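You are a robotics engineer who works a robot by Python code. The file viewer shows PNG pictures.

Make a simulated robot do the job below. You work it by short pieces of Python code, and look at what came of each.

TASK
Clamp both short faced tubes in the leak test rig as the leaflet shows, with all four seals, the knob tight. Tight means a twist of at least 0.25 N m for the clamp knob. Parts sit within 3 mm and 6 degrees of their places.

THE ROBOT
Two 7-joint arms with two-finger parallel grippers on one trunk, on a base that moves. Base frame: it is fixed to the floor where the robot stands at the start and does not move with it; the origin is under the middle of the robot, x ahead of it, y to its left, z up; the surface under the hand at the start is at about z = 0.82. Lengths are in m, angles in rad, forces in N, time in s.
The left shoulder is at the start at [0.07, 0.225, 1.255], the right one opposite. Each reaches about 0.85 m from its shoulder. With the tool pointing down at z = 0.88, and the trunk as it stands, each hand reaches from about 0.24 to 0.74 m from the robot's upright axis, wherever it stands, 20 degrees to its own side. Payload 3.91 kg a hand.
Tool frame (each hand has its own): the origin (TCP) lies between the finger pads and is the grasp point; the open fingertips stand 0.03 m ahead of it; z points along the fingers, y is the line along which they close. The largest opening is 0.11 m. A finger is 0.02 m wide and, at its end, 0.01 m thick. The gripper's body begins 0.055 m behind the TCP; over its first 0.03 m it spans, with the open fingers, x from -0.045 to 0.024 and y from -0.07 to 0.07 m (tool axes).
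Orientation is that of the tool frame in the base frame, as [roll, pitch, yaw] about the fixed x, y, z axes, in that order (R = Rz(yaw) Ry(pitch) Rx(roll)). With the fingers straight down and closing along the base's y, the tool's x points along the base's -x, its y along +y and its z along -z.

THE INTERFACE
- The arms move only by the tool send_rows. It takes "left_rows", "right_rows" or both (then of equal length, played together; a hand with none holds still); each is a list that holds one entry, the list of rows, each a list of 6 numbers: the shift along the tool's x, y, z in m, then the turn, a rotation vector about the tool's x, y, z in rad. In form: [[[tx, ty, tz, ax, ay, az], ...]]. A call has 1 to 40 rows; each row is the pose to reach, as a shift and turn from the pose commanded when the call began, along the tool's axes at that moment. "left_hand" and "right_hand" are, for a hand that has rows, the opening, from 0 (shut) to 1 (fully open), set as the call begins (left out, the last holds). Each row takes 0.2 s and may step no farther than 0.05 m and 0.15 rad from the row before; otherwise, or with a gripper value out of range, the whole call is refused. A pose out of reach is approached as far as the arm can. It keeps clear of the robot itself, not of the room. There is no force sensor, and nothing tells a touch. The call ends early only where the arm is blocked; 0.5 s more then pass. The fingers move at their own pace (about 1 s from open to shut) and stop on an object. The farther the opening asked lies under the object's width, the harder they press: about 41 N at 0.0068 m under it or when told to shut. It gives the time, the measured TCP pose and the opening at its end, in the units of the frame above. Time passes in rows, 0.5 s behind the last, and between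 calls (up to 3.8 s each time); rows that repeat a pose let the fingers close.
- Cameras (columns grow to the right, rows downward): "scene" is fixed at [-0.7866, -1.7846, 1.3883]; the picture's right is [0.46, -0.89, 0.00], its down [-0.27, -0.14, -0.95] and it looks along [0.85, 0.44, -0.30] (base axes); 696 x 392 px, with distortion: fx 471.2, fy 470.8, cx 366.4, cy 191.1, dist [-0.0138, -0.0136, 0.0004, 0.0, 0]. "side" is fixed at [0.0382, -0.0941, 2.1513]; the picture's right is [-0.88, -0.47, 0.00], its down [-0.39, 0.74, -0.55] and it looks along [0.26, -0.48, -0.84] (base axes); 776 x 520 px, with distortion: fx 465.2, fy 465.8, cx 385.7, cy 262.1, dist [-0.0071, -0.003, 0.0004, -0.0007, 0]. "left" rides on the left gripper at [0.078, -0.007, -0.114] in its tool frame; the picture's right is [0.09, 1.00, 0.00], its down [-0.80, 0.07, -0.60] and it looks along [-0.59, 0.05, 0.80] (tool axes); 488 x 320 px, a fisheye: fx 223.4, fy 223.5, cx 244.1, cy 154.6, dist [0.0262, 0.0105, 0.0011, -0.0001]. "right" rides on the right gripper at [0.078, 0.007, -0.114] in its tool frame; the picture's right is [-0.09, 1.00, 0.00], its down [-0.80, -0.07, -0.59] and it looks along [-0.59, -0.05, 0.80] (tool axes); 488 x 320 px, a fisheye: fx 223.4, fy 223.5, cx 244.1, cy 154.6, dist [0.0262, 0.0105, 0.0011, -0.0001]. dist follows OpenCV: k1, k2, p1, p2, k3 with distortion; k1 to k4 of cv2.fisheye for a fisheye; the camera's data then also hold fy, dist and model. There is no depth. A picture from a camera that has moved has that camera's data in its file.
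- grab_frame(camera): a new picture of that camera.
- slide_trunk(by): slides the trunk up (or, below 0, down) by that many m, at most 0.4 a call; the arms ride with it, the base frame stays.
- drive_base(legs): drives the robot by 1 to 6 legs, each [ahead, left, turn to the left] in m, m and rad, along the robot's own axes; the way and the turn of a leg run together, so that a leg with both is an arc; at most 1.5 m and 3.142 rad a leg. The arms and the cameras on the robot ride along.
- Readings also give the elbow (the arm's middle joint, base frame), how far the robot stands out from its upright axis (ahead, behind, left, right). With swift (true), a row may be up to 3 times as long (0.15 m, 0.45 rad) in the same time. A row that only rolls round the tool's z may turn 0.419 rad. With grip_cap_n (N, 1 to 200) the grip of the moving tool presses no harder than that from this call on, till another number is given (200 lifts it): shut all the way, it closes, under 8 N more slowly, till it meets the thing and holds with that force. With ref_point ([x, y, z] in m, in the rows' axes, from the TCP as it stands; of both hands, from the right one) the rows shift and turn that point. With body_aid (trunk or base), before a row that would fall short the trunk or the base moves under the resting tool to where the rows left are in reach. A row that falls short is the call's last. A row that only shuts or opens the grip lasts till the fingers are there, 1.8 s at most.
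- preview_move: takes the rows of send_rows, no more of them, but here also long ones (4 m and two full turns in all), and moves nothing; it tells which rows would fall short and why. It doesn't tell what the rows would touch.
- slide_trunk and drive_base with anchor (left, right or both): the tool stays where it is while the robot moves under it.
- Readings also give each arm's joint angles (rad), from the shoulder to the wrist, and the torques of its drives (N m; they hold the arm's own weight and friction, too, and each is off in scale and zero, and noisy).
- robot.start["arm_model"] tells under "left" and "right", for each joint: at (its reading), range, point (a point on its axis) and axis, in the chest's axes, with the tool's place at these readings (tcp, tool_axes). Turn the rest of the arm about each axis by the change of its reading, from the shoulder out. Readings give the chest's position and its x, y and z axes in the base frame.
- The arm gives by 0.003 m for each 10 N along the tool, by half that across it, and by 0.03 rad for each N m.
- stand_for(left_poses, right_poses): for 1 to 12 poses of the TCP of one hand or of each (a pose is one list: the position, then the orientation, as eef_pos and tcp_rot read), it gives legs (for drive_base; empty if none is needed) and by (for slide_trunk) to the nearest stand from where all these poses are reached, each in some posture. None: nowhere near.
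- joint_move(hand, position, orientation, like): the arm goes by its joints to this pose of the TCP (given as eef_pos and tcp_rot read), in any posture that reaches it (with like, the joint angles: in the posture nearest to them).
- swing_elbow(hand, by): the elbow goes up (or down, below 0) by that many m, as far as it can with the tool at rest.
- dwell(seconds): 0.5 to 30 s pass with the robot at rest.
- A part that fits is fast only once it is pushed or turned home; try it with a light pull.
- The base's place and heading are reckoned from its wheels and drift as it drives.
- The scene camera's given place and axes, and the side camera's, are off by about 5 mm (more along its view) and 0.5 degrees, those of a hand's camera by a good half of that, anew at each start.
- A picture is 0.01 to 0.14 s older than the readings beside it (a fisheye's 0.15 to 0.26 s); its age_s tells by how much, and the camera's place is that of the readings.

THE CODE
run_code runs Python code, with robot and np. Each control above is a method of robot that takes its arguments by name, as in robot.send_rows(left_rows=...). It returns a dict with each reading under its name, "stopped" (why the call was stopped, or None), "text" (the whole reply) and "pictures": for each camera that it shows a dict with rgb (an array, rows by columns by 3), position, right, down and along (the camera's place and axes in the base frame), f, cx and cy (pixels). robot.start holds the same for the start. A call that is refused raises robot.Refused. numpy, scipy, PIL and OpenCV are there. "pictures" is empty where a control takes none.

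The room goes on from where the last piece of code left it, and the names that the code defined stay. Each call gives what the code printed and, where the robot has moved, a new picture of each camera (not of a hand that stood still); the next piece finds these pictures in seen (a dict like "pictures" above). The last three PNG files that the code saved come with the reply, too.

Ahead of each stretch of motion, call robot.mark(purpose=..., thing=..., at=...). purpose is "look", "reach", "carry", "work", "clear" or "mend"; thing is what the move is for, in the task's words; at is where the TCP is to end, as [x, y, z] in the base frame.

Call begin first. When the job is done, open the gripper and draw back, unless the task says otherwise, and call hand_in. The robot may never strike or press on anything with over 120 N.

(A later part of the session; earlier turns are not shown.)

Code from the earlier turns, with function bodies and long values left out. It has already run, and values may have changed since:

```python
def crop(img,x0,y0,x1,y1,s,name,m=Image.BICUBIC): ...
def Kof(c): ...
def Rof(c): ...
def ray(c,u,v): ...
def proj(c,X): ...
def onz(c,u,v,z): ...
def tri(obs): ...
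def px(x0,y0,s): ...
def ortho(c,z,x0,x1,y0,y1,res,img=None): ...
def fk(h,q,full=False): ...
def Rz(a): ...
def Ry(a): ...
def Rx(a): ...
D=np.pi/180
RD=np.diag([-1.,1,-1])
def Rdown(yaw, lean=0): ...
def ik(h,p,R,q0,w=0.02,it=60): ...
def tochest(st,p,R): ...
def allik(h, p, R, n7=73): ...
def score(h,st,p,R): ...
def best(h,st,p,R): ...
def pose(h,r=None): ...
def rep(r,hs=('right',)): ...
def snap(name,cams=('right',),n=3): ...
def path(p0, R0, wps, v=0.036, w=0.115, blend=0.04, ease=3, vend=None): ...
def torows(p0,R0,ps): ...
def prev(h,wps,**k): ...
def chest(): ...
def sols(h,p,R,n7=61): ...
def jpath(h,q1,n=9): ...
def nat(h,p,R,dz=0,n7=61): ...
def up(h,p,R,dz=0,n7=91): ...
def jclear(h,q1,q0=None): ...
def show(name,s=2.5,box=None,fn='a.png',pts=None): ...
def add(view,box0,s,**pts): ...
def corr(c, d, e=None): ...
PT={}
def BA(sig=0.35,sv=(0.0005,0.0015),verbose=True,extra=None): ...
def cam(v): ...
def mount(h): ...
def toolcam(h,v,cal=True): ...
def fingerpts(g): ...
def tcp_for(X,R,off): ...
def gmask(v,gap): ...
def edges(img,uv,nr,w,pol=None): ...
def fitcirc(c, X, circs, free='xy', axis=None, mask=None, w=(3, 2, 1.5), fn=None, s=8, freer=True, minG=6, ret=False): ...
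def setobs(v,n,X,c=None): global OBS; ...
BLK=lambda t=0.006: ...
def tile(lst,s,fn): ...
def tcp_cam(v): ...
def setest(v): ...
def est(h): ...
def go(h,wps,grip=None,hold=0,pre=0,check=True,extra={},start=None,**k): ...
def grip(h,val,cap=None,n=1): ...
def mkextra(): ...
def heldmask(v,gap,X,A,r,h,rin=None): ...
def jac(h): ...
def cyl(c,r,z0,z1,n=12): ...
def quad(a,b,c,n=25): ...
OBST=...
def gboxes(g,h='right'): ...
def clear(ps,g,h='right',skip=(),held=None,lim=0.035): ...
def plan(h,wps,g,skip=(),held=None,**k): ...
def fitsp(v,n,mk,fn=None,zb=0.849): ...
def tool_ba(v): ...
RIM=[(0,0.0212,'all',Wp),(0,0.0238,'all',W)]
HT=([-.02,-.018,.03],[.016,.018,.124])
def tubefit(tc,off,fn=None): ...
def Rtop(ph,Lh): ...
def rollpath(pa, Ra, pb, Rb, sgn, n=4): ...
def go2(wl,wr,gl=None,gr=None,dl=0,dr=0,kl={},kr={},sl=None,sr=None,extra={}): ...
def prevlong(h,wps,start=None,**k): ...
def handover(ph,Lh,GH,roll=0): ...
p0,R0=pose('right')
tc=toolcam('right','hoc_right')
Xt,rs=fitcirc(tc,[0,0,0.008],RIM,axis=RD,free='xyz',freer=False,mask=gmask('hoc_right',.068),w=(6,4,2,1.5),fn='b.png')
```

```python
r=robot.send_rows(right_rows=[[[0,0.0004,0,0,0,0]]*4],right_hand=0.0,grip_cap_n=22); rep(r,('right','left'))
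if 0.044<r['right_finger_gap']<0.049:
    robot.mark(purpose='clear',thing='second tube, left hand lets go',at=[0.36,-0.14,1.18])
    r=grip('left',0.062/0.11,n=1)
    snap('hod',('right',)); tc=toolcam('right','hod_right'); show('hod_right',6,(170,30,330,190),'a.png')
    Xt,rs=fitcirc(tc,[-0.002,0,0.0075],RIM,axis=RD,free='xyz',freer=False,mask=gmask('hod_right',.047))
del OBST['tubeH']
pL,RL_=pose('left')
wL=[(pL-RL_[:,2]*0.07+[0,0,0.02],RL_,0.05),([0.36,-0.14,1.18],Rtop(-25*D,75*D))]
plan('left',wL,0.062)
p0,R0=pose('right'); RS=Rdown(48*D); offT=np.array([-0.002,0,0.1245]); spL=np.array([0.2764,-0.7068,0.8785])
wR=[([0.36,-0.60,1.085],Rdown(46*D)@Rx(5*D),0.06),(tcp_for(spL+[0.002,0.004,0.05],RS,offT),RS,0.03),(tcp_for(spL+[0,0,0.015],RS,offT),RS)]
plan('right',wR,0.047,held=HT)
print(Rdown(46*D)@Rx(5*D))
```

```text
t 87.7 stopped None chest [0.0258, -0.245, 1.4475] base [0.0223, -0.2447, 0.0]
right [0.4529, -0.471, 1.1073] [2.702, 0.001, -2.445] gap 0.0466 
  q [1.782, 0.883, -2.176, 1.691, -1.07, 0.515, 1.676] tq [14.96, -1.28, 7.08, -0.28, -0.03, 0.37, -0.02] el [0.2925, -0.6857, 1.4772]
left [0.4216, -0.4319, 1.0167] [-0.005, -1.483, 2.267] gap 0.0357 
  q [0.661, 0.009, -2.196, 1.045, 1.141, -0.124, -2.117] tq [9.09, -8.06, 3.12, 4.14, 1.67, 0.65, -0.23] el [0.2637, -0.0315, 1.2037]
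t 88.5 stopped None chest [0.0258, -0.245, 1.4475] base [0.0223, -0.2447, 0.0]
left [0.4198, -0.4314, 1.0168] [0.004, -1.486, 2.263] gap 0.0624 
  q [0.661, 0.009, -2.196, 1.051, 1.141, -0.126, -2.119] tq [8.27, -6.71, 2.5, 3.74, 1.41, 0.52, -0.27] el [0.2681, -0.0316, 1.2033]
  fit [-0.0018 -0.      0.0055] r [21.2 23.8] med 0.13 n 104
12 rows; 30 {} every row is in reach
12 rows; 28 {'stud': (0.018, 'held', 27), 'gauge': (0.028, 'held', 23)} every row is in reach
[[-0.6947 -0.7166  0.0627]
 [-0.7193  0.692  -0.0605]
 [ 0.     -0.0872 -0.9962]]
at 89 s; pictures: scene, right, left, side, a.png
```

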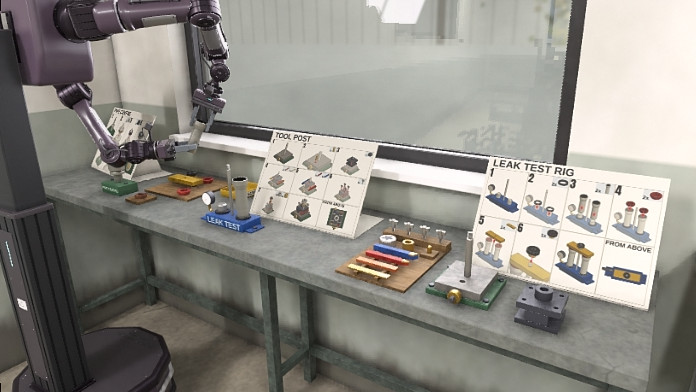

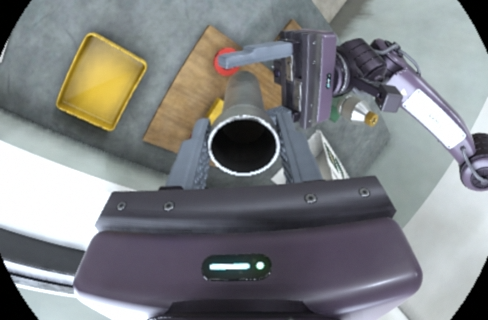

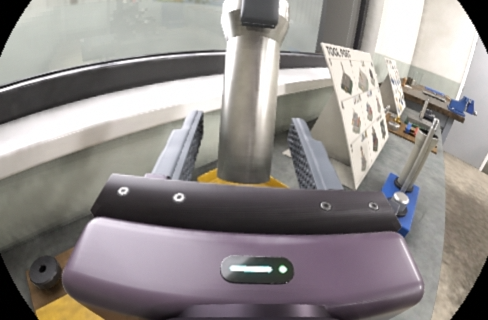

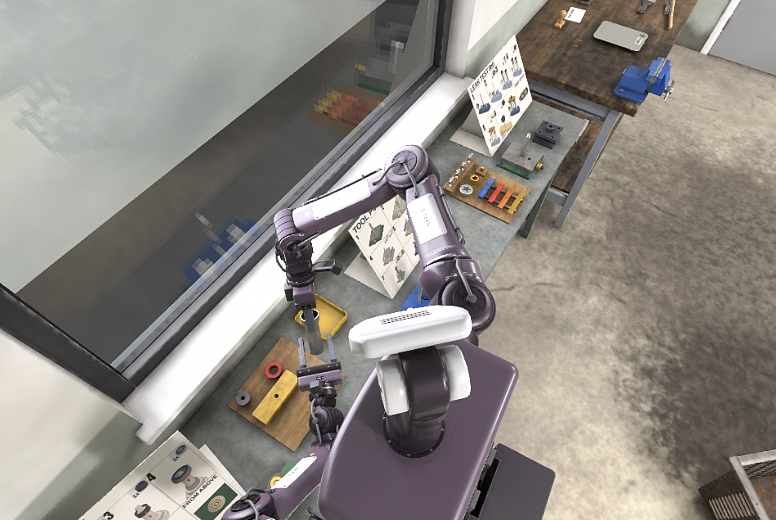

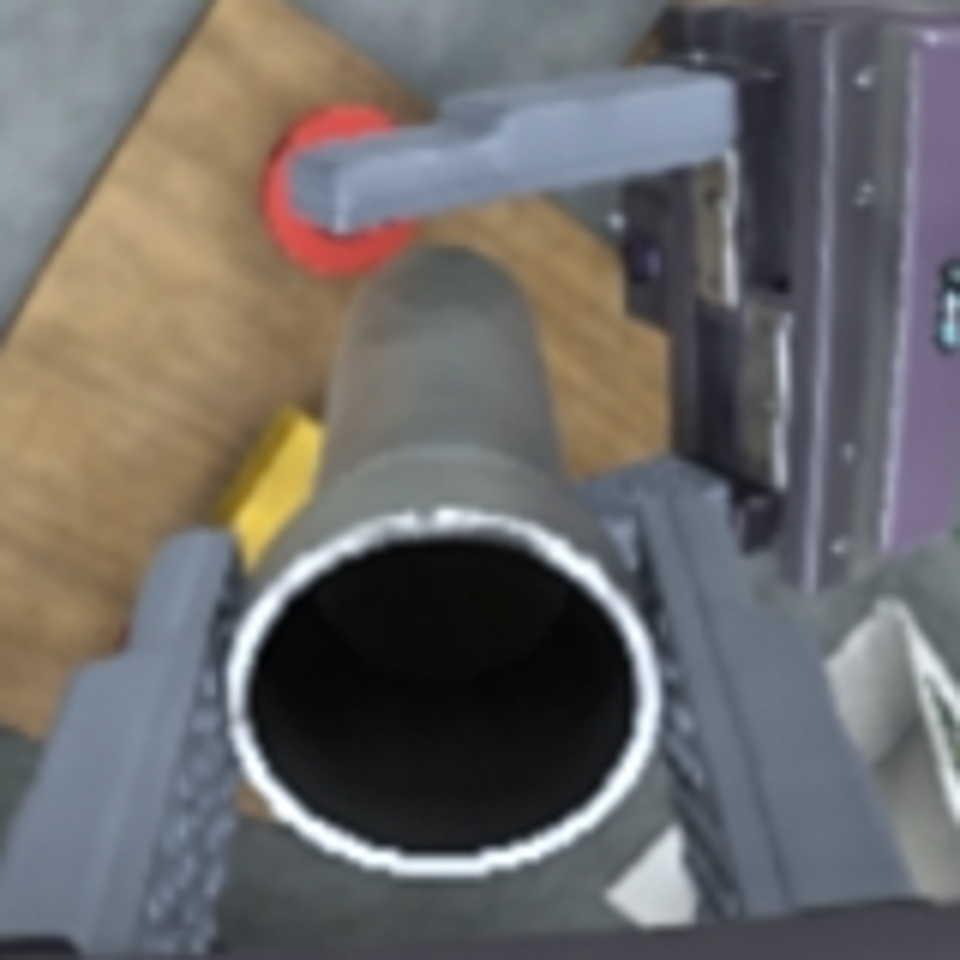

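```python
offT,_=tubefit(tc,[-0.002,0,0.1235],'b.png')
setest('hod_right')
wR=[([0.36,-0.60,1.09],Rdown(46*D)@Rx(-8*D),0.06),(tcp_for(spL+[0.002,0.006,0.05],RS,offT),RS,0.03),(tcp_for(spL+[0,0.001,0.015],RS,offT),RS)]
plan('right',wR,0.047,held=HT)
robot.mark(purpose='carry',thing='second tube onto the left spigot',at=tcp_for([spL[0],spL[1],0.857],RS,offT).tolist())
r=go2(wL,wR,dr=3,kr=dict(v=0.03))
```

```text
fit [-0.0004 -0.0007  0.1235] r [18.03 18.03 18.03 18.03 18.03 18.03 18.03 18.03 18.03 18.03 18.03] med 0.09 n 54
12 rows; 28 {'stud': (0.021, 'held', 27), 'gauge': (0.026, 'held', 26)} every row is in reach
t 92.9 stopped None chest [0.0223, -0.2452, 1.4481] base [0.0223, -0.2447, 0.0]
left [0.3604, -0.1385, 1.1791] [-3.139, -1.313, -0.442] gap 0.0624 
  q [0.639, 1.119, -2.082, 2.485, 1.223, -0.335, -2.8] tq [3.12, 3.1, 1.2, 7.08, 0.62, 0.98, -0.3] el [0.1701, 0.2458, 1.3248]
right [0.2758, -0.7041, 1.0177] [3.139, -0.001, -2.306] gap 0.0466 
  q [1.566, 1.798, -2.171, 1.983, -1.005, -0.229, 0.853] tq [3.93, 0.33, 6.56, 2.36, -0.09, -0.1, -0.04] el [0.0377, -0.7658, 1.4359]
rows 16 err [ 0.4  1.5 -0.9] [0.1711 1.5079 0.7   ]
at 93 s; pictures: scene, right, left, side, b.png
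```

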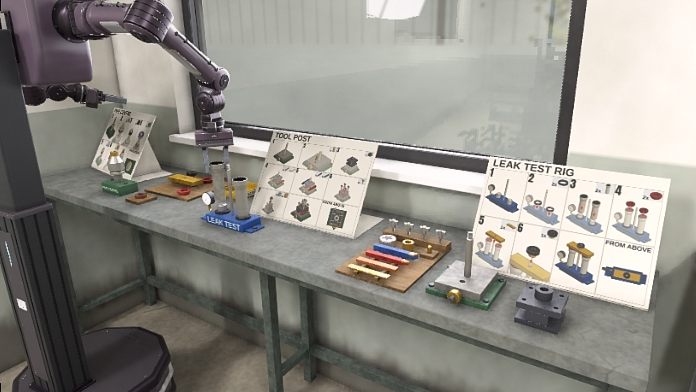

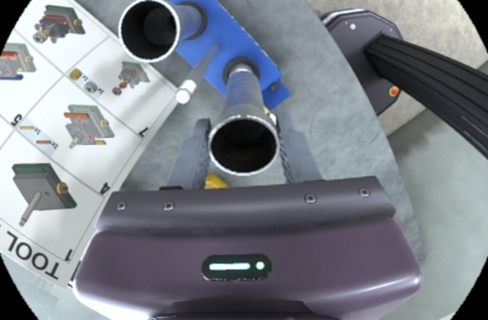

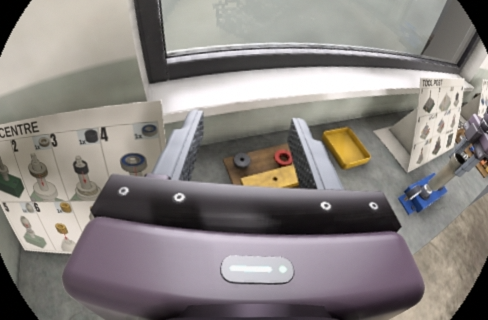

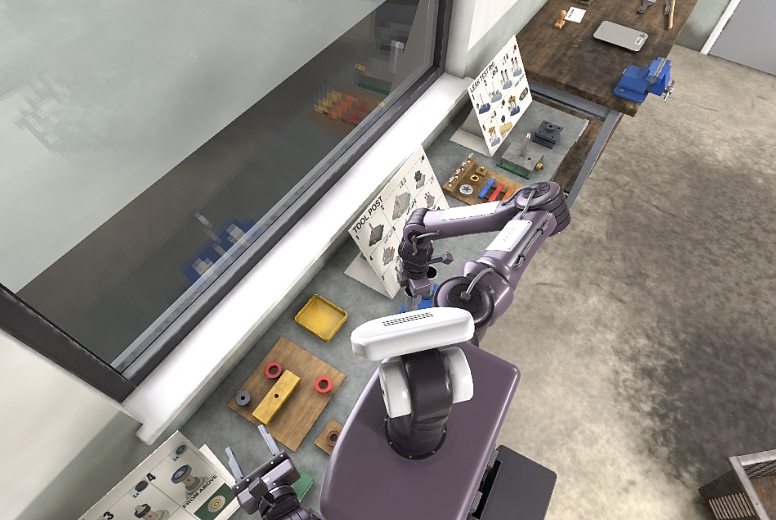

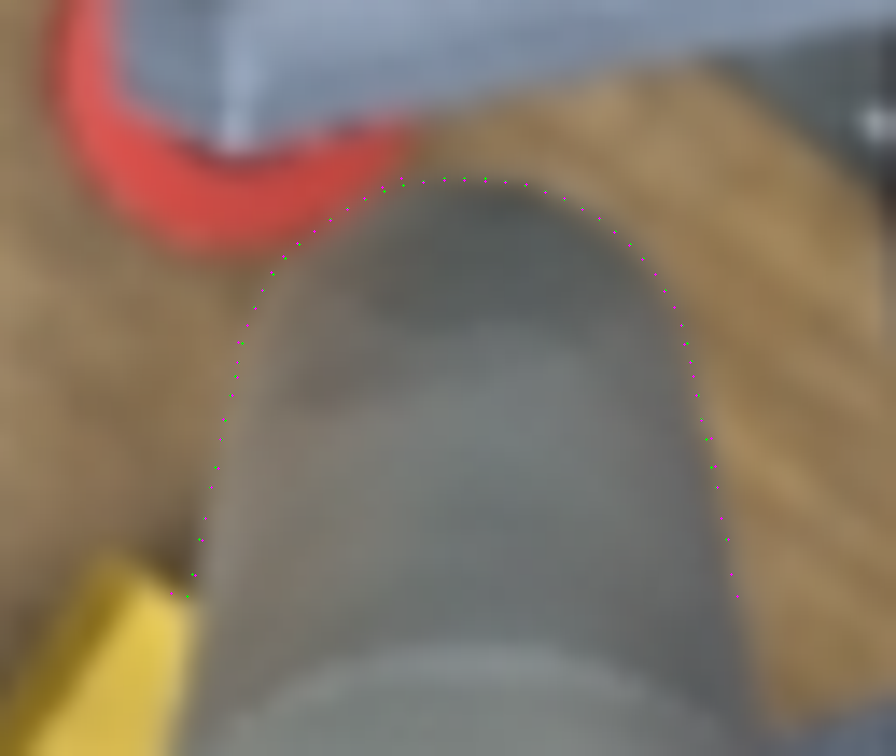

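```python
snap('t2a',('right','scene')); show('t2a_right',9,(185,15,305,130),'a.png'); show('t2a_scene',12,(190,140,270,235),'c.png')
c=cam('t2a_right'); tc=toolcam('right','t2a_right')
Xs,rs=fitcirc(c,[spL[0],spL[1],0.856],[(-0.005,0.0238,(-100,100))],fn='b.png',s=14,w=(4,2.5,1.5))
Xt,rs=fitcirc(tc,[-0.002,0,0.0075],RIM,axis=RD,free='xyz',freer=False,mask=gmask('t1a_right',.047))
Xb,rs=tubefit(tc,offT)
pc,Rc_=tcp_cam('t2a_right'); print(pc+Rc_@Xb, Xs)
```

```text
fit [ 0.277  -0.7071  0.856 ] r [23.69] med 0.15 n 42
  fit [-0.0016  0.      0.0053] r [21.2 23.8] med 0.15 n 103
  fit [-0.0007 -0.0004  0.1235] r [18.22 18.22 18.22 18.22 18.22 18.22 18.22 18.22 18.22 18.22 18.22] med 0.13 n 51
[ 0.2761 -0.7038  0.8945] [ 0.277  -0.7071  0.856 ]
at 93 s; pictures: a.png, c.png, b.png
```

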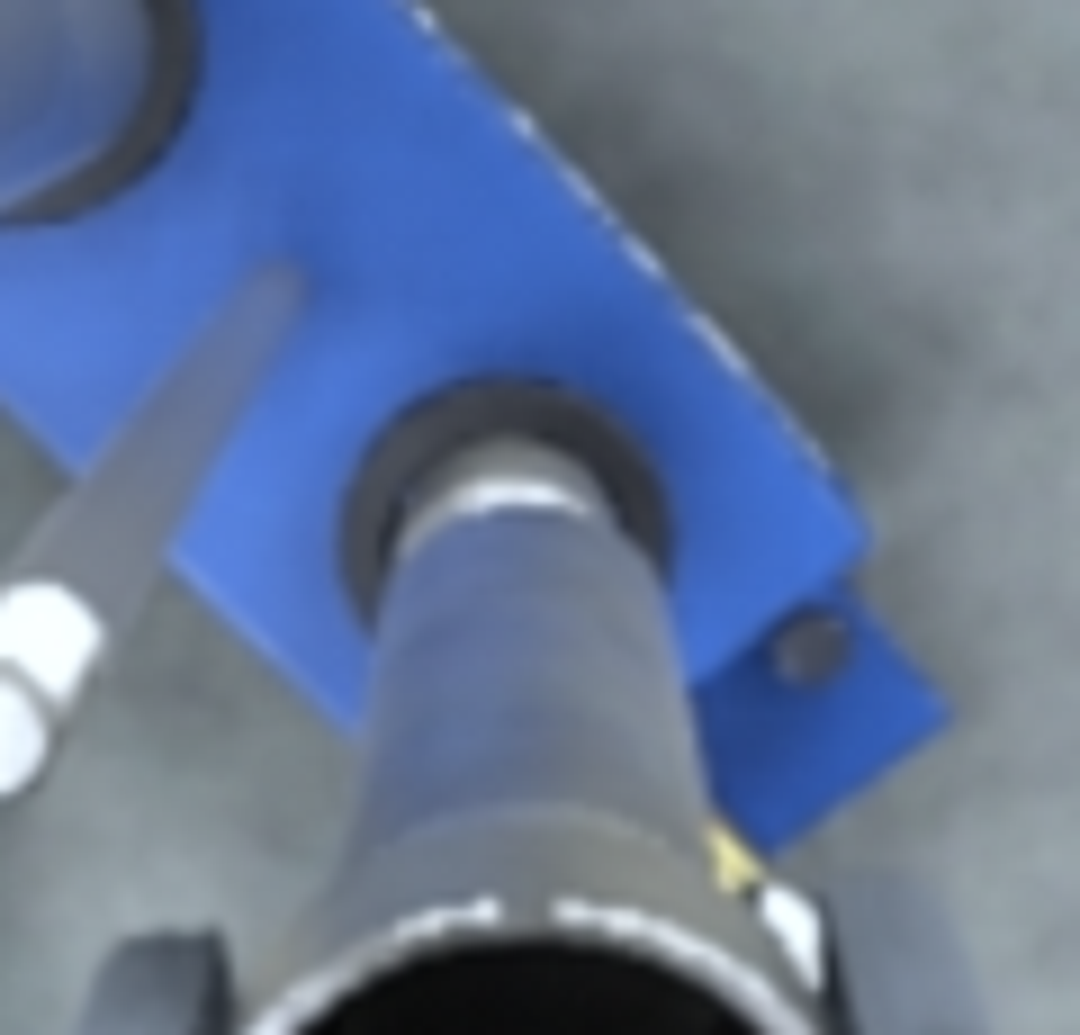

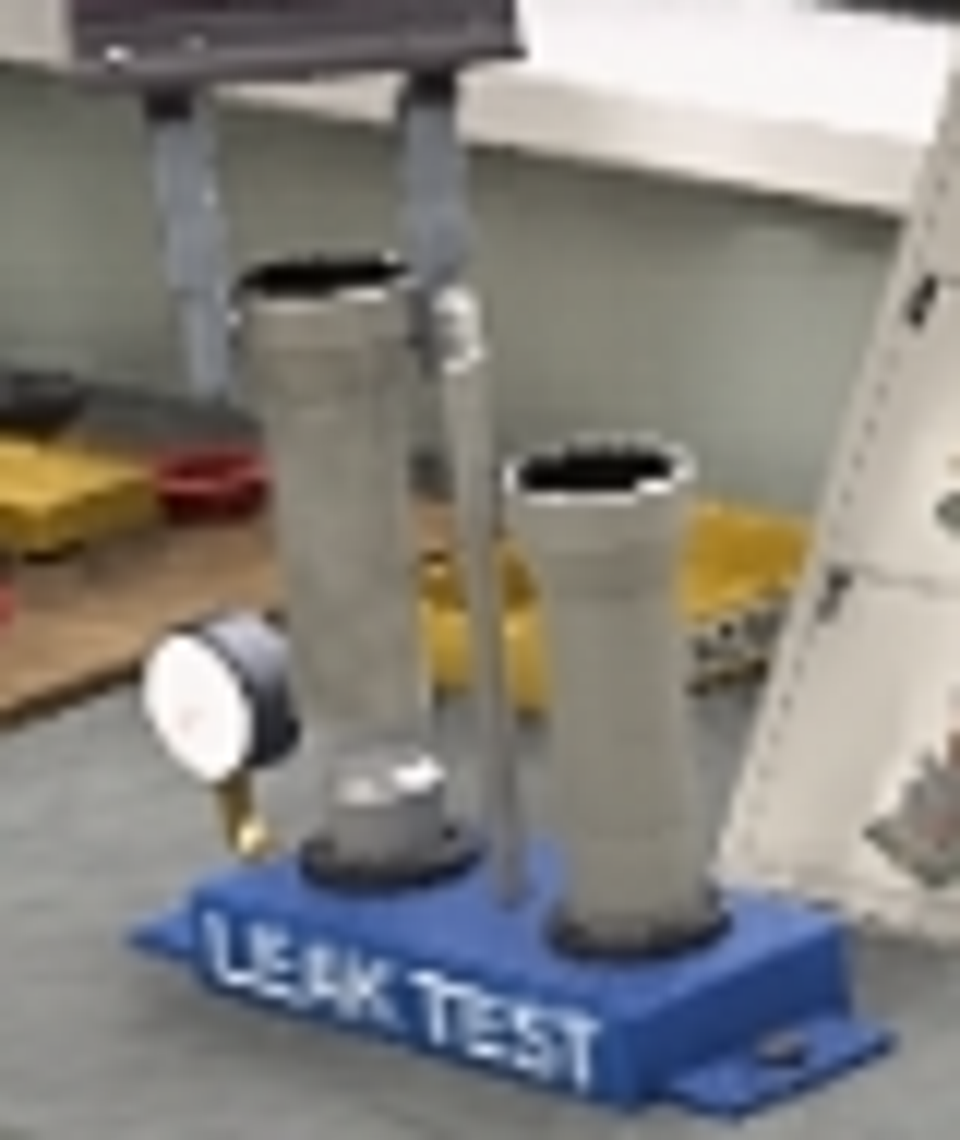

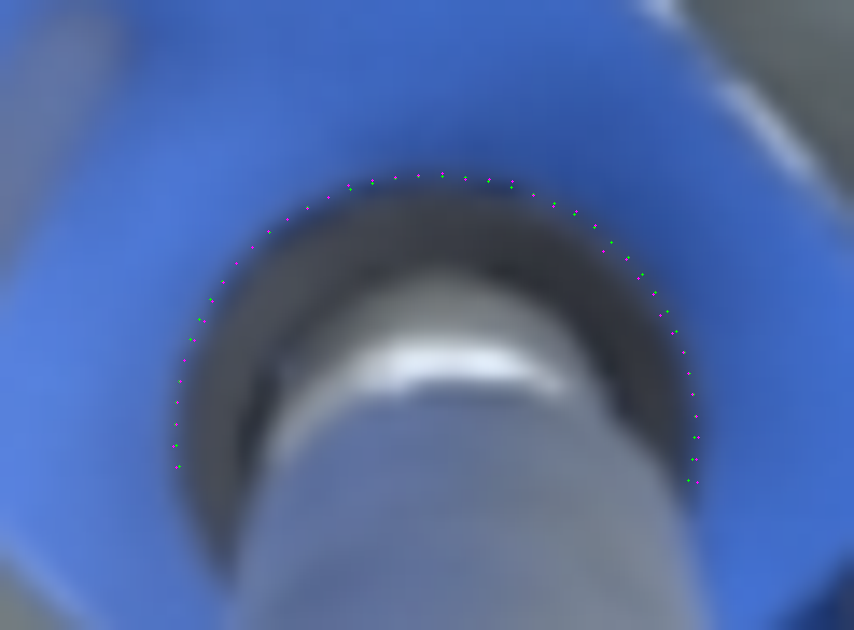

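```python
offT=np.array([-0.0005,-0.0004,0.1225]); tgt=np.array([0.2770,-0.7070])
r=go('right',[(tcp_for([*tgt,0.889],RS,offT),RS,0.002),(tcp_for([*tgt,0.871],RS,offT),RS)],start=(pc,Rc_),v=0.007,ease=2)
snap('t2b',('right',)); show('t2b_right',7,(165,15,305,130),'a.png')
tc=toolcam('right','t2b_right')
Xt,rs=fitcirc(tc,[-0.002,0,0.0055],RIM,axis=RD,free='xyz',freer=False,mask=gmask('t1a_right',.047))
Xb,rs=tubefit(tc,offT)
pc,Rc_=tcp_cam('t2b_right'); print(pc+Rc_@Xb)
Xs,rs=fitcirc(cam('t2b_right'),[spL[0],spL[1],0.856],[(-0.005,0.0238,(-100,100))])
```

```text
t 94.2 stopped None chest [0.022, -0.2449, 1.448] base [0.0223, -0.2447, 0.0]
right [0.278, -0.7082, 0.9943] [3.138, 0.004, -2.305] gap 0.0466 
  q [1.445, 1.726, -2.159, 1.923, -0.881, -0.206, 0.85] tq [4.49, 1.58, 6.59, 1.19, 0.28, -0.58, -0.02] el [0.0616, -0.7681, 1.4376]
  rows 5 err mm [ 1.6 -1.1  0.8] deg [ 0.31 -0.   -0.07]
  fit [-0.0019  0.      0.0057] r [21.2 23.8] med 0.14 n 103
  fit [0.003  0.0004 0.1225] r [17.2 17.2 17.2 17.2 17.2 17.2 17.2 17.2 17.2 17.2 17.2] med 0.22 n 54
[ 0.2749 -0.7094  0.8724]
  fit [ 0.2762 -0.7083  0.856 ] r [23.77] med 0.14 n 42
at 94 s; pictures: scene, right, side, a.png
```

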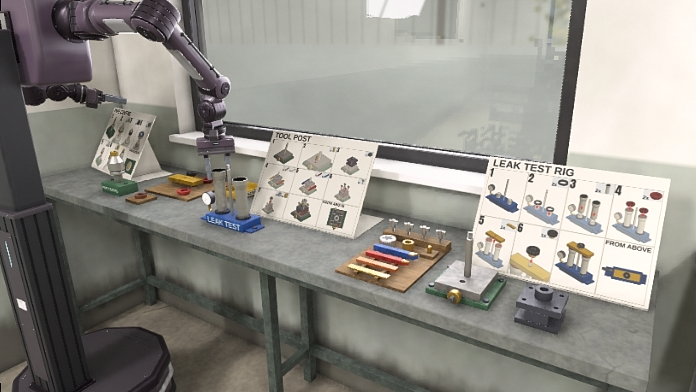

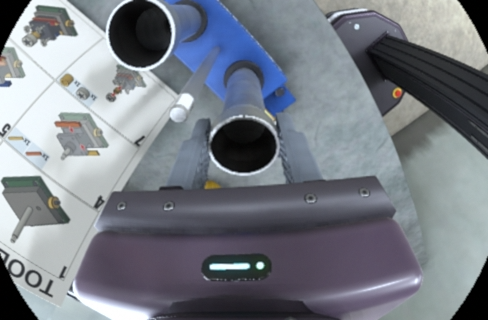

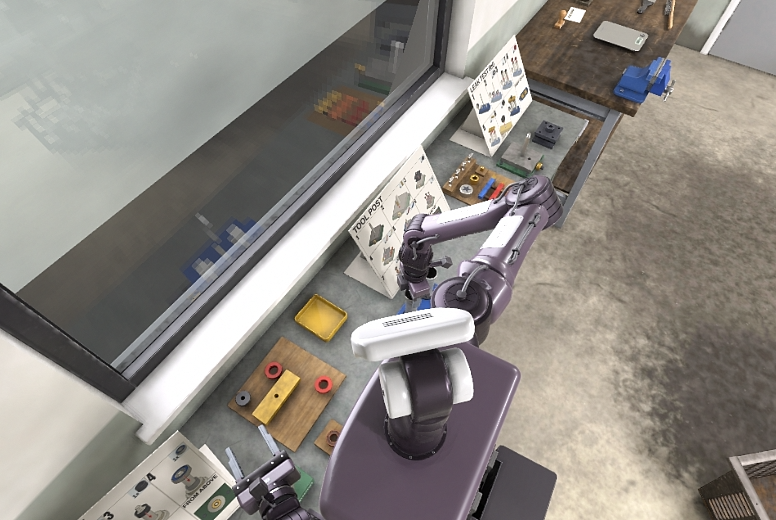

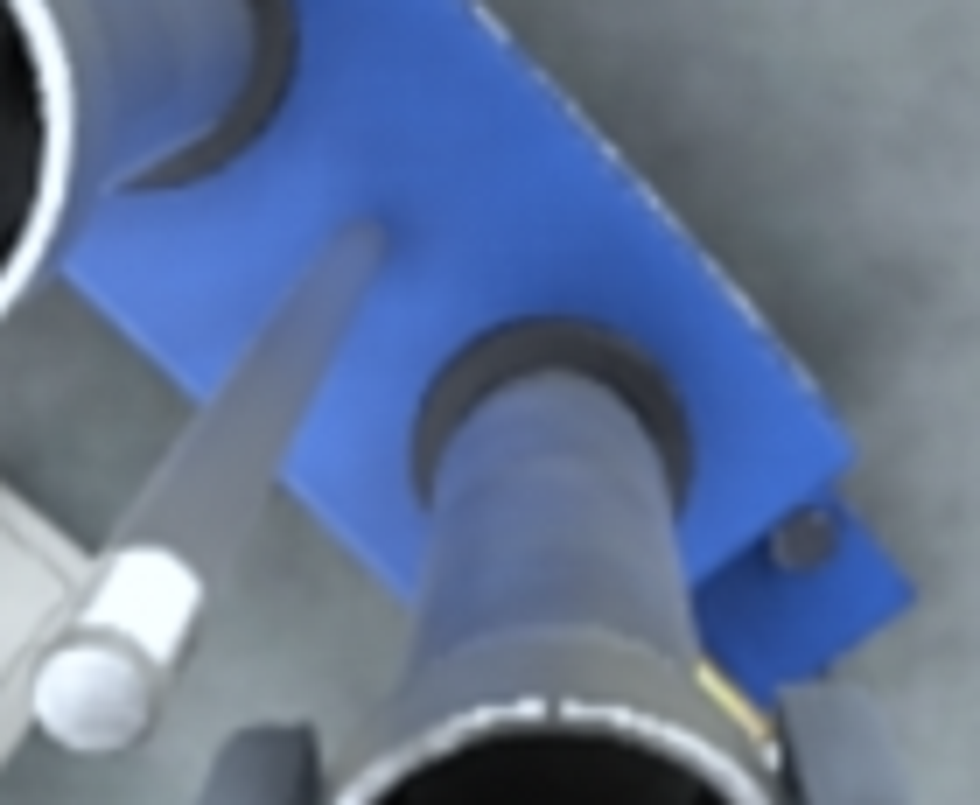

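```python
p0,R0=pose('right'); d=R0@np.array([0.0032,0.0004,0])
r=go('right',[(p0+d+[0,0,-0.003],R0,0.002),(p0+d+[0,0,-0.0155],R0)],start=(p0,R0),v=0.006,ease=2)
snap('t2c',('right','scene')); show('t2c_right',7,(165,15,305,130),'a.png'); show('t2c_scene',12,(190,140,270,235),'b.png')
tc=toolcam('right','t2c_right')
Xt,rs=fitcirc(tc,[-0.002,0,0.0055],RIM,axis=RD,free='xyz',freer=False,mask=gmask('t1a_right',.047))
Xb,rs=tubefit(tc,offT)
pc,Rc_=tcp_cam('t2c_right'); print(pc+Rc_@Xb,pc+Rc_@Xt)
```

```text
t 95.4 stopped None chest [0.023, -0.2435, 1.447] base [0.0223, -0.2447, 0.0]
right [0.2761, -0.7095, 0.9809] [-3.134, 0.004, -2.306] gap 0.0465 
  q [1.415, 1.693, -2.192, 1.894, -0.81, -0.208, 0.846] tq [2.75, 1.92, 4.34, 1.13, -0.16, -0.26, -0.02] el [0.0675, -0.7665, 1.4386]
  rows 4 err mm [0.5 0.8 2.1] deg [-0.43 -0.48 -0.06]
  fit [-0.0009  0.      0.0043] r [21.2 23.8] med 0.16 n 104
  fit [-0.0021  0.0006  0.1225] r [17.94 17.94 17.94 17.94 17.94 17.94 17.94 17.94 17.94 17.94 17.94] med 0.1 n 53
[ 0.2779 -0.7062  0.8578] [ 0.2766 -0.7071  0.976 ]
at 95 s; pictures: scene, right, side, a.png, b.png
```

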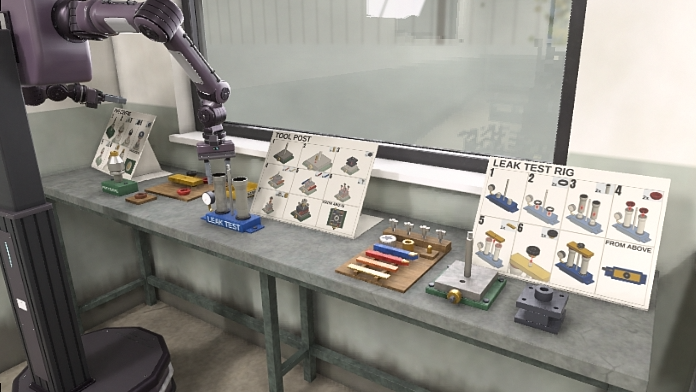

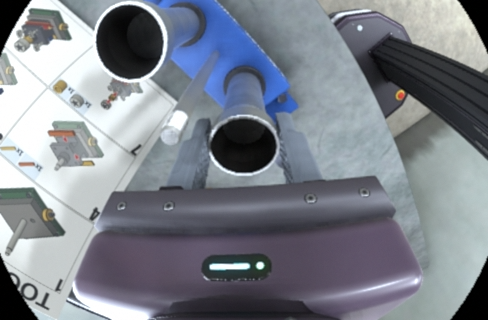

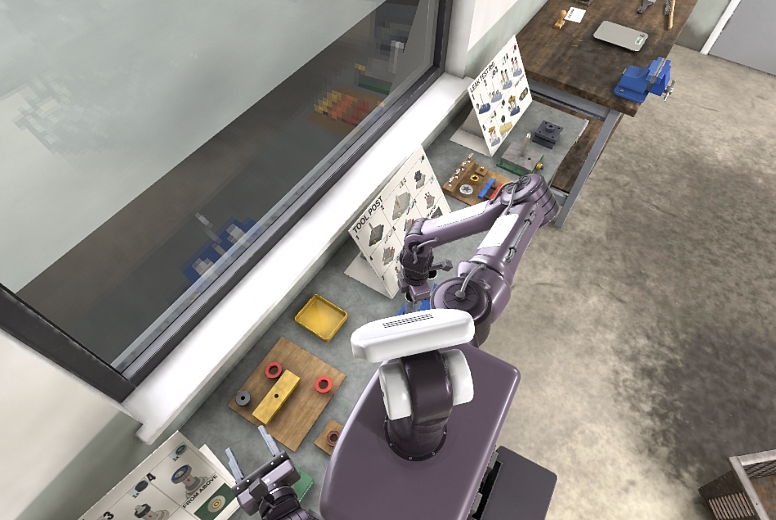

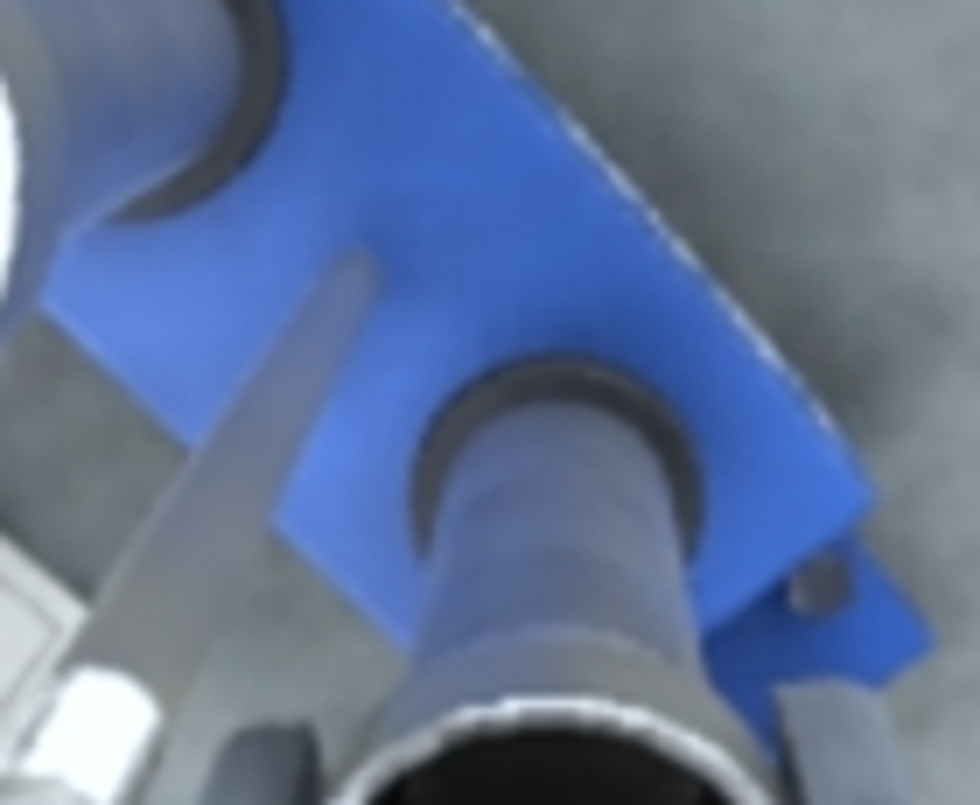

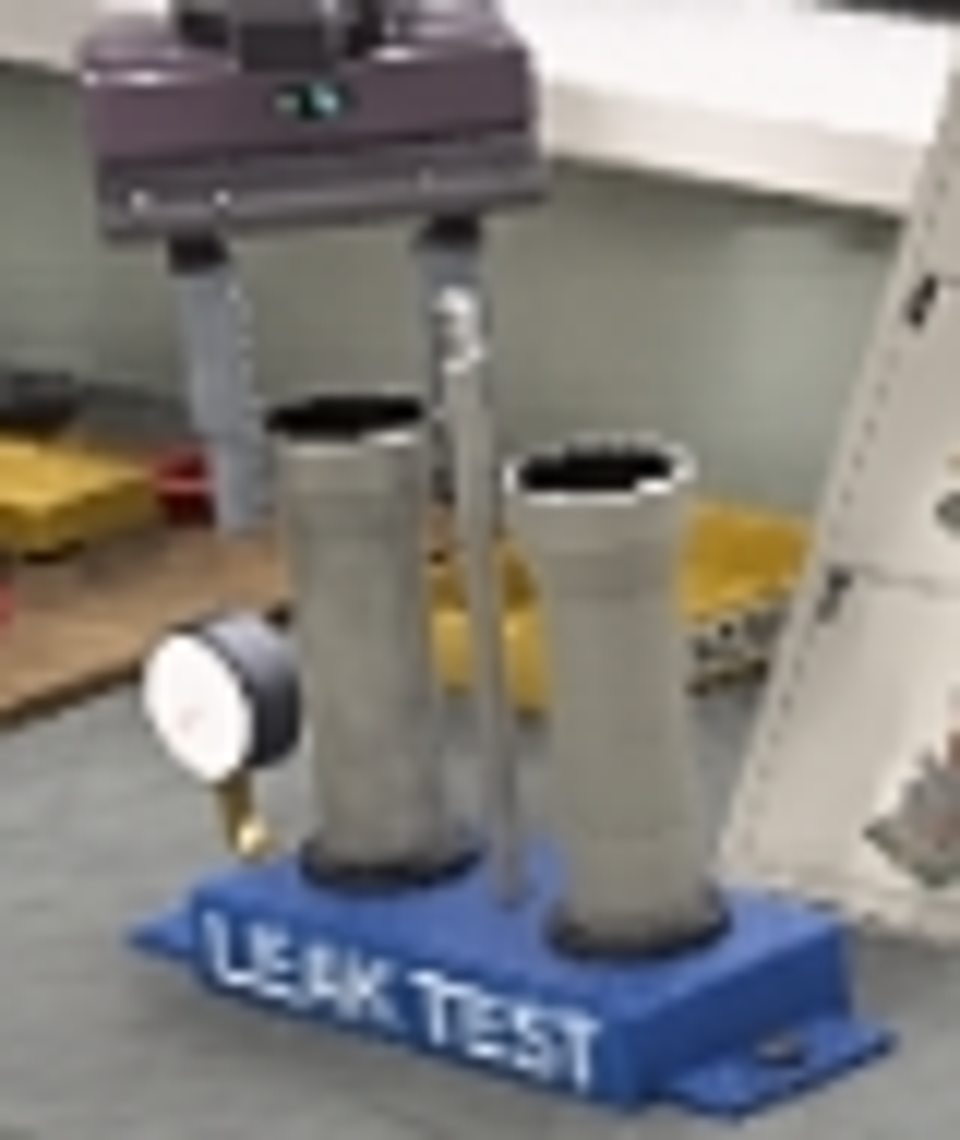

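```python
robot.mark(purpose='clear',thing='second tube',at=[0.28,-0.705,1.06])
p0,R0=pose('right'); u=R0.T@np.array([0,0,0.0015])
r=robot.send_rows(right_rows=[[list(u)+[0,0,0]]],right_hand=0.07/0.11); rep(r)
OBST['tubeL']=cyl((0.2765,-0.707),0.0235,0.855,0.976)
RED=lambda t=0.0055:[(0,0.026,'far'),(-t,0.026,(-60,60)),(0,0.0135,'near')]
for v,g in (('b1a_right',.0634),('b2a_right',.062),('b2c_right',.048),('tAa_right',.068),('tAc_right',.047),('w1_right',.0634)):
    print(v,end=''); X,rs=fitcirc(cam(v),[0.3997,-0.397,0.843],RED(),mask=gmask(v,g),fn='a.png' if v=='b2c_right' else None,w=(4,2.5,1.5)); setobs(v,'red1',X)
BA(sv=(0.001,0.002),extra=mkextra(),verbose=False); print(PT['red1'],PT['red2'],PT['hole'],PT['knob'])
sl=np.array([[0.657+0.1*(y+0.045),y,z] for y in np.arange(-0.9,-0.04,0.01) for z in(0.951,0.977)])
show(cam('tAa_right'),2.5,None,'b.png',sl); show(cam('w1_right'),2.5,None,'c.png',sl)
```

```text
t 96.9 stopped None chest [0.023, -0.2441, 1.4478] base [0.0223, -0.2447, 0.0]
right [0.2739, -0.71, 0.9776] [-3.136, 0.003, -2.304] gap 0.0702 
  q [1.41, 1.689, -2.197, 1.892, -0.799, -0.208, 0.846] tq [3.66, 2.12, 5.38, 1.9, -0.04, -0.09, -0.02] el [0.0692, -0.766, 1.4353]
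b1a_right  fit [ 0.4001 -0.3985  0.843 ] r [23.73 23.73 14.35] med 0.14 n 89
b2a_right  fit [ 0.401  -0.3975  0.843 ] r [23.04 23.04 15.22] med 0.24 n 89
b2c_right  fit [ 0.4013 -0.3965  0.843 ] r [25.5  25.5  13.54] med 0.1 n 89
tAa_right  fit [ 0.3994 -0.3964  0.843 ] r [24.13 24.13 14.07] med 0.15 n 89
tAc_right  fit [ 0.3991 -0.3945  0.843 ] r [24.05 24.05 14.18] med 0.15 n 89
w1_right  fit [ 0.4002 -0.3952  0.843 ] r [23.65 23.65 14.19] med 0.11 n 89
[ 0.3998 -0.3965  0.8443] [ 0.55   -0.3633  0.844 ] [ 0.4944 -0.3039  0.855 ] [ 0.5737 -0.2545  0.8539]
at 97 s; pictures: scene, right, side, a.png, b.png, c.png
```

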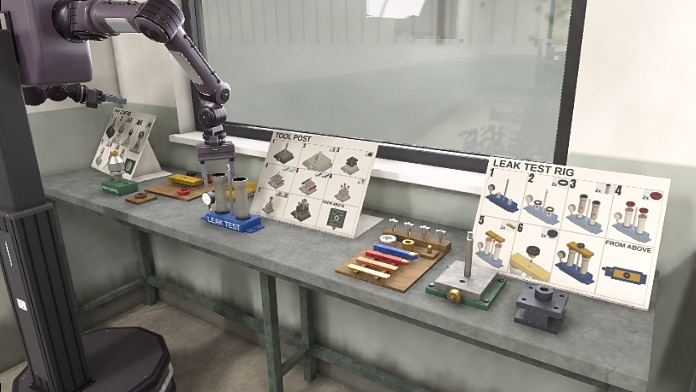

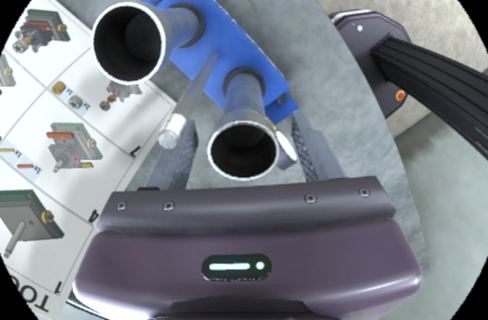

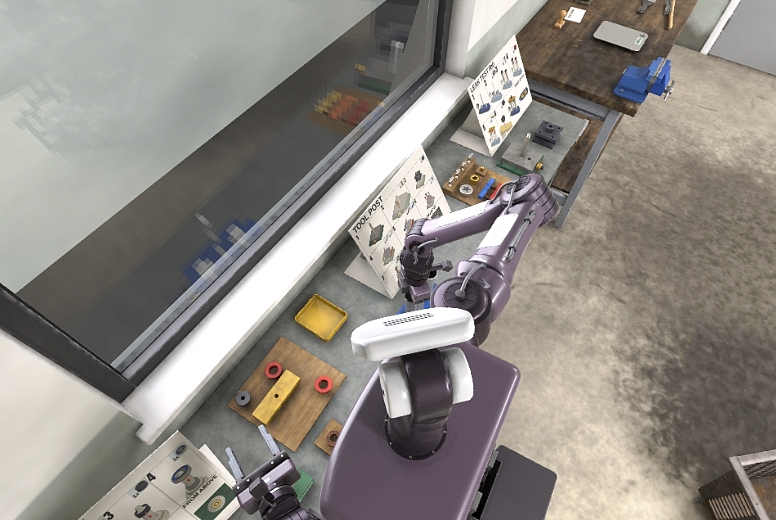

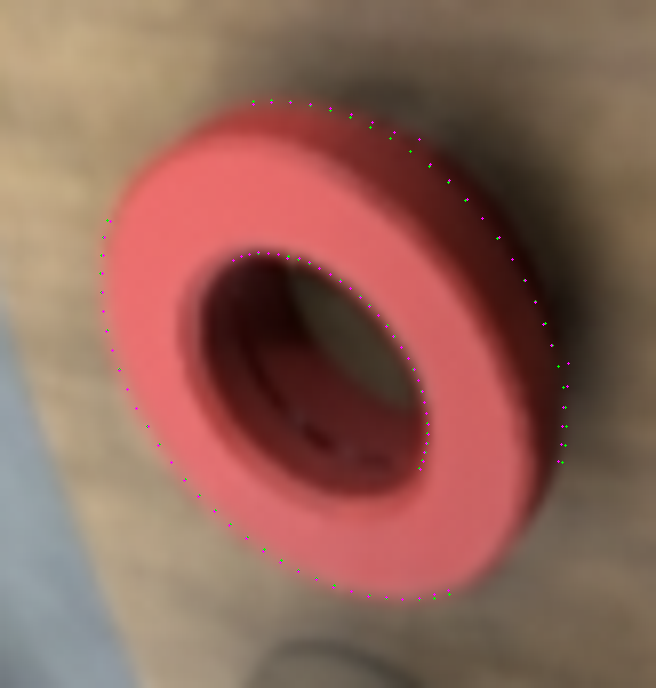

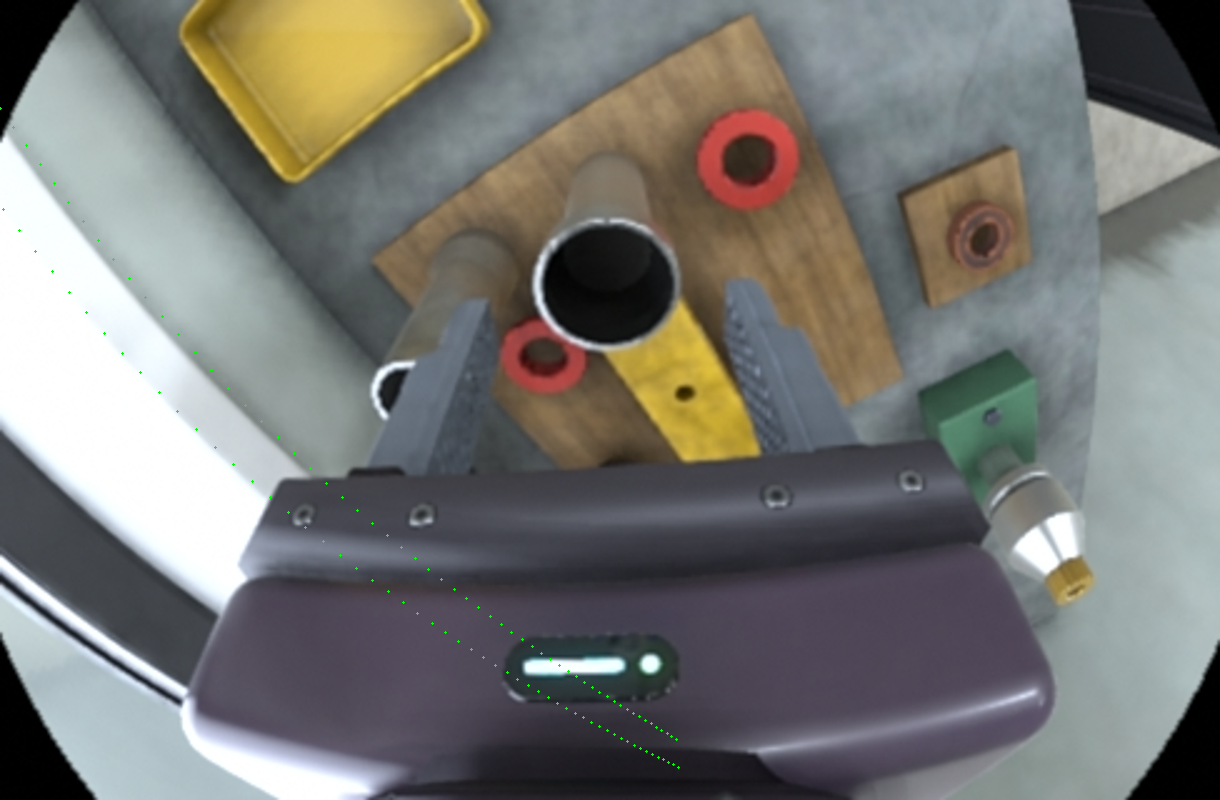

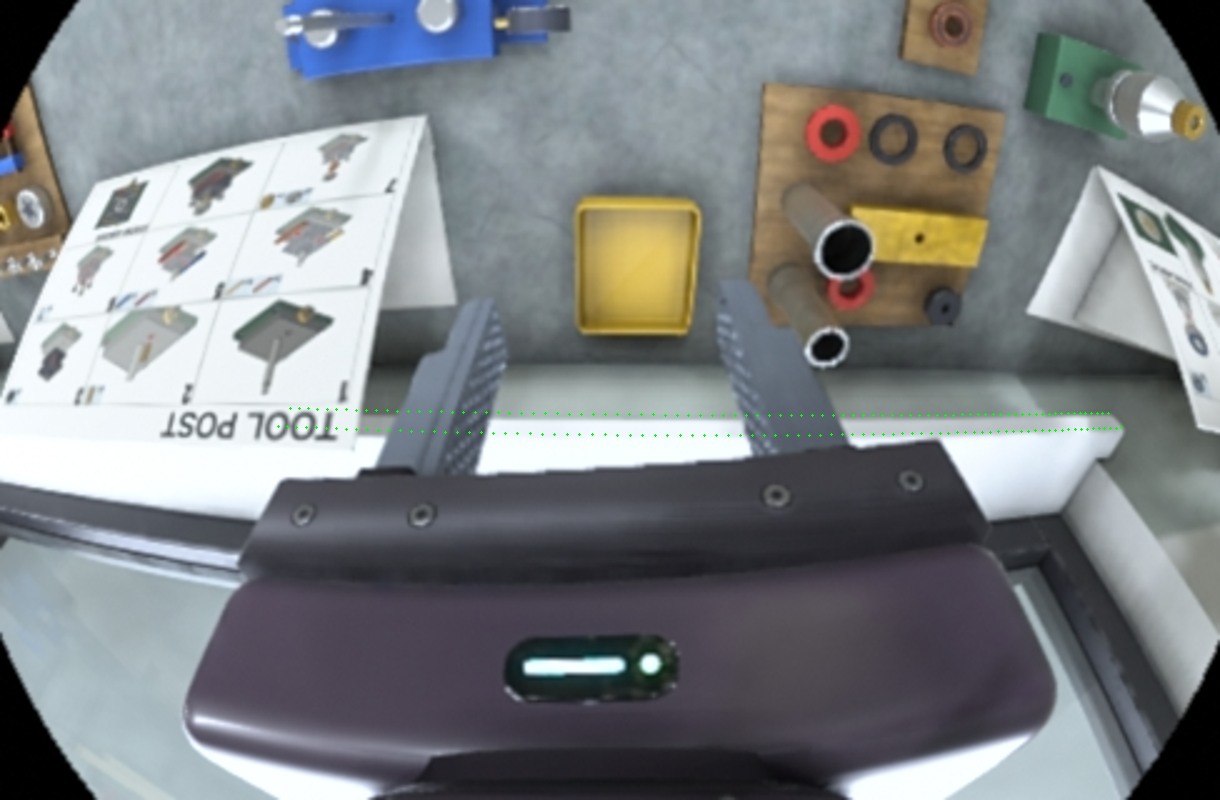

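```python
RT=Rdown(62*D); red1=np.array([0.3998,-0.3965,0.8445])
robot.mark(purpose='reach',thing='first red seal',at=[red1[0],red1[1],0.865])
p0,R0=pose('right')
wR=[(p0+[0.002,0.004,0.075],R0,0.04),([0.375,-0.49,1.0],RT,0.08),([red1[0],red1[1],0.93],RT,0.02),([red1[0],red1[1],0.90],RT)]
plan('right',wR,0.07)
r=go('right',wR)
```

```text
15 rows; 38 {'stud': (0.022, 't2', 0), 'tubeL': (0.012, 't2', 1)} every row is in reach
t 101.1 stopped None chest [0.0237, -0.2427, 1.4469] base [0.0223, -0.2447, 0.0]
right [0.3996, -0.3976, 0.899] [3.14, -0.001, -2.058] gap 0.0702 
  q [1.141, 0.595, -1.991, 1.585, -0.902, -0.361, 1.431] tq [12.77, 0.42, 5.75, 2.8, -0.02, -0.04, -0.05] el [0.3202, -0.6192, 1.3338]
  rows 15 err mm [-0.2 -1.1 -1. ] deg [-0.01  0.11  0.09]
at 101 s; pictures: scene, right, side
```

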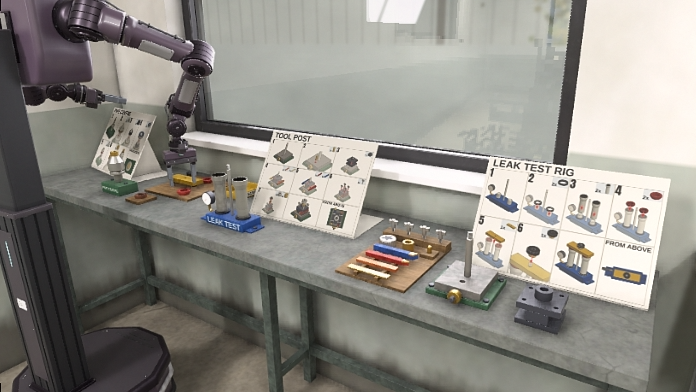

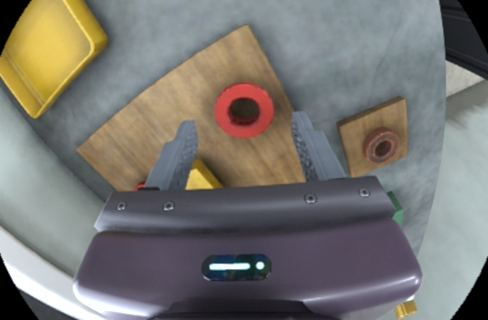

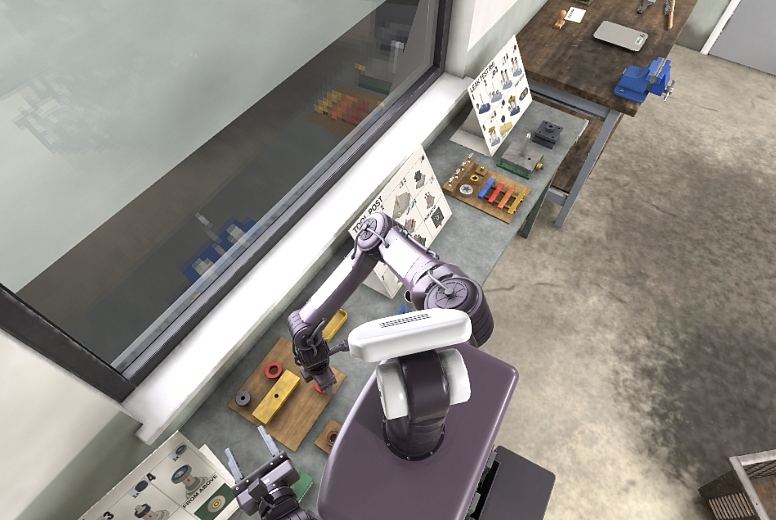

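```python
snap('r1a',('right',)); show('r1a_right',4,(90,0,420,220),'a.png')
RED=lambda t=0.007:[(0,0.0245,(100,260)),(-t,0.0245,(-75,75)),(0,0.014,'near')]
X,rs=fitcirc(cam('r1a_right'),red1,RED(),mask=gmask('r1a_right',.07),fn='b.png',s=14)
pc,Rc_=tcp_cam('r1a_right'); print(pc)
```

```text
fit [ 0.4002 -0.3967  0.8445] r [24.14 24.14 14.83] med 0.22 n 97
[ 0.3996 -0.3982  0.9008]
at 101 s; pictures: a.png, b.png
```

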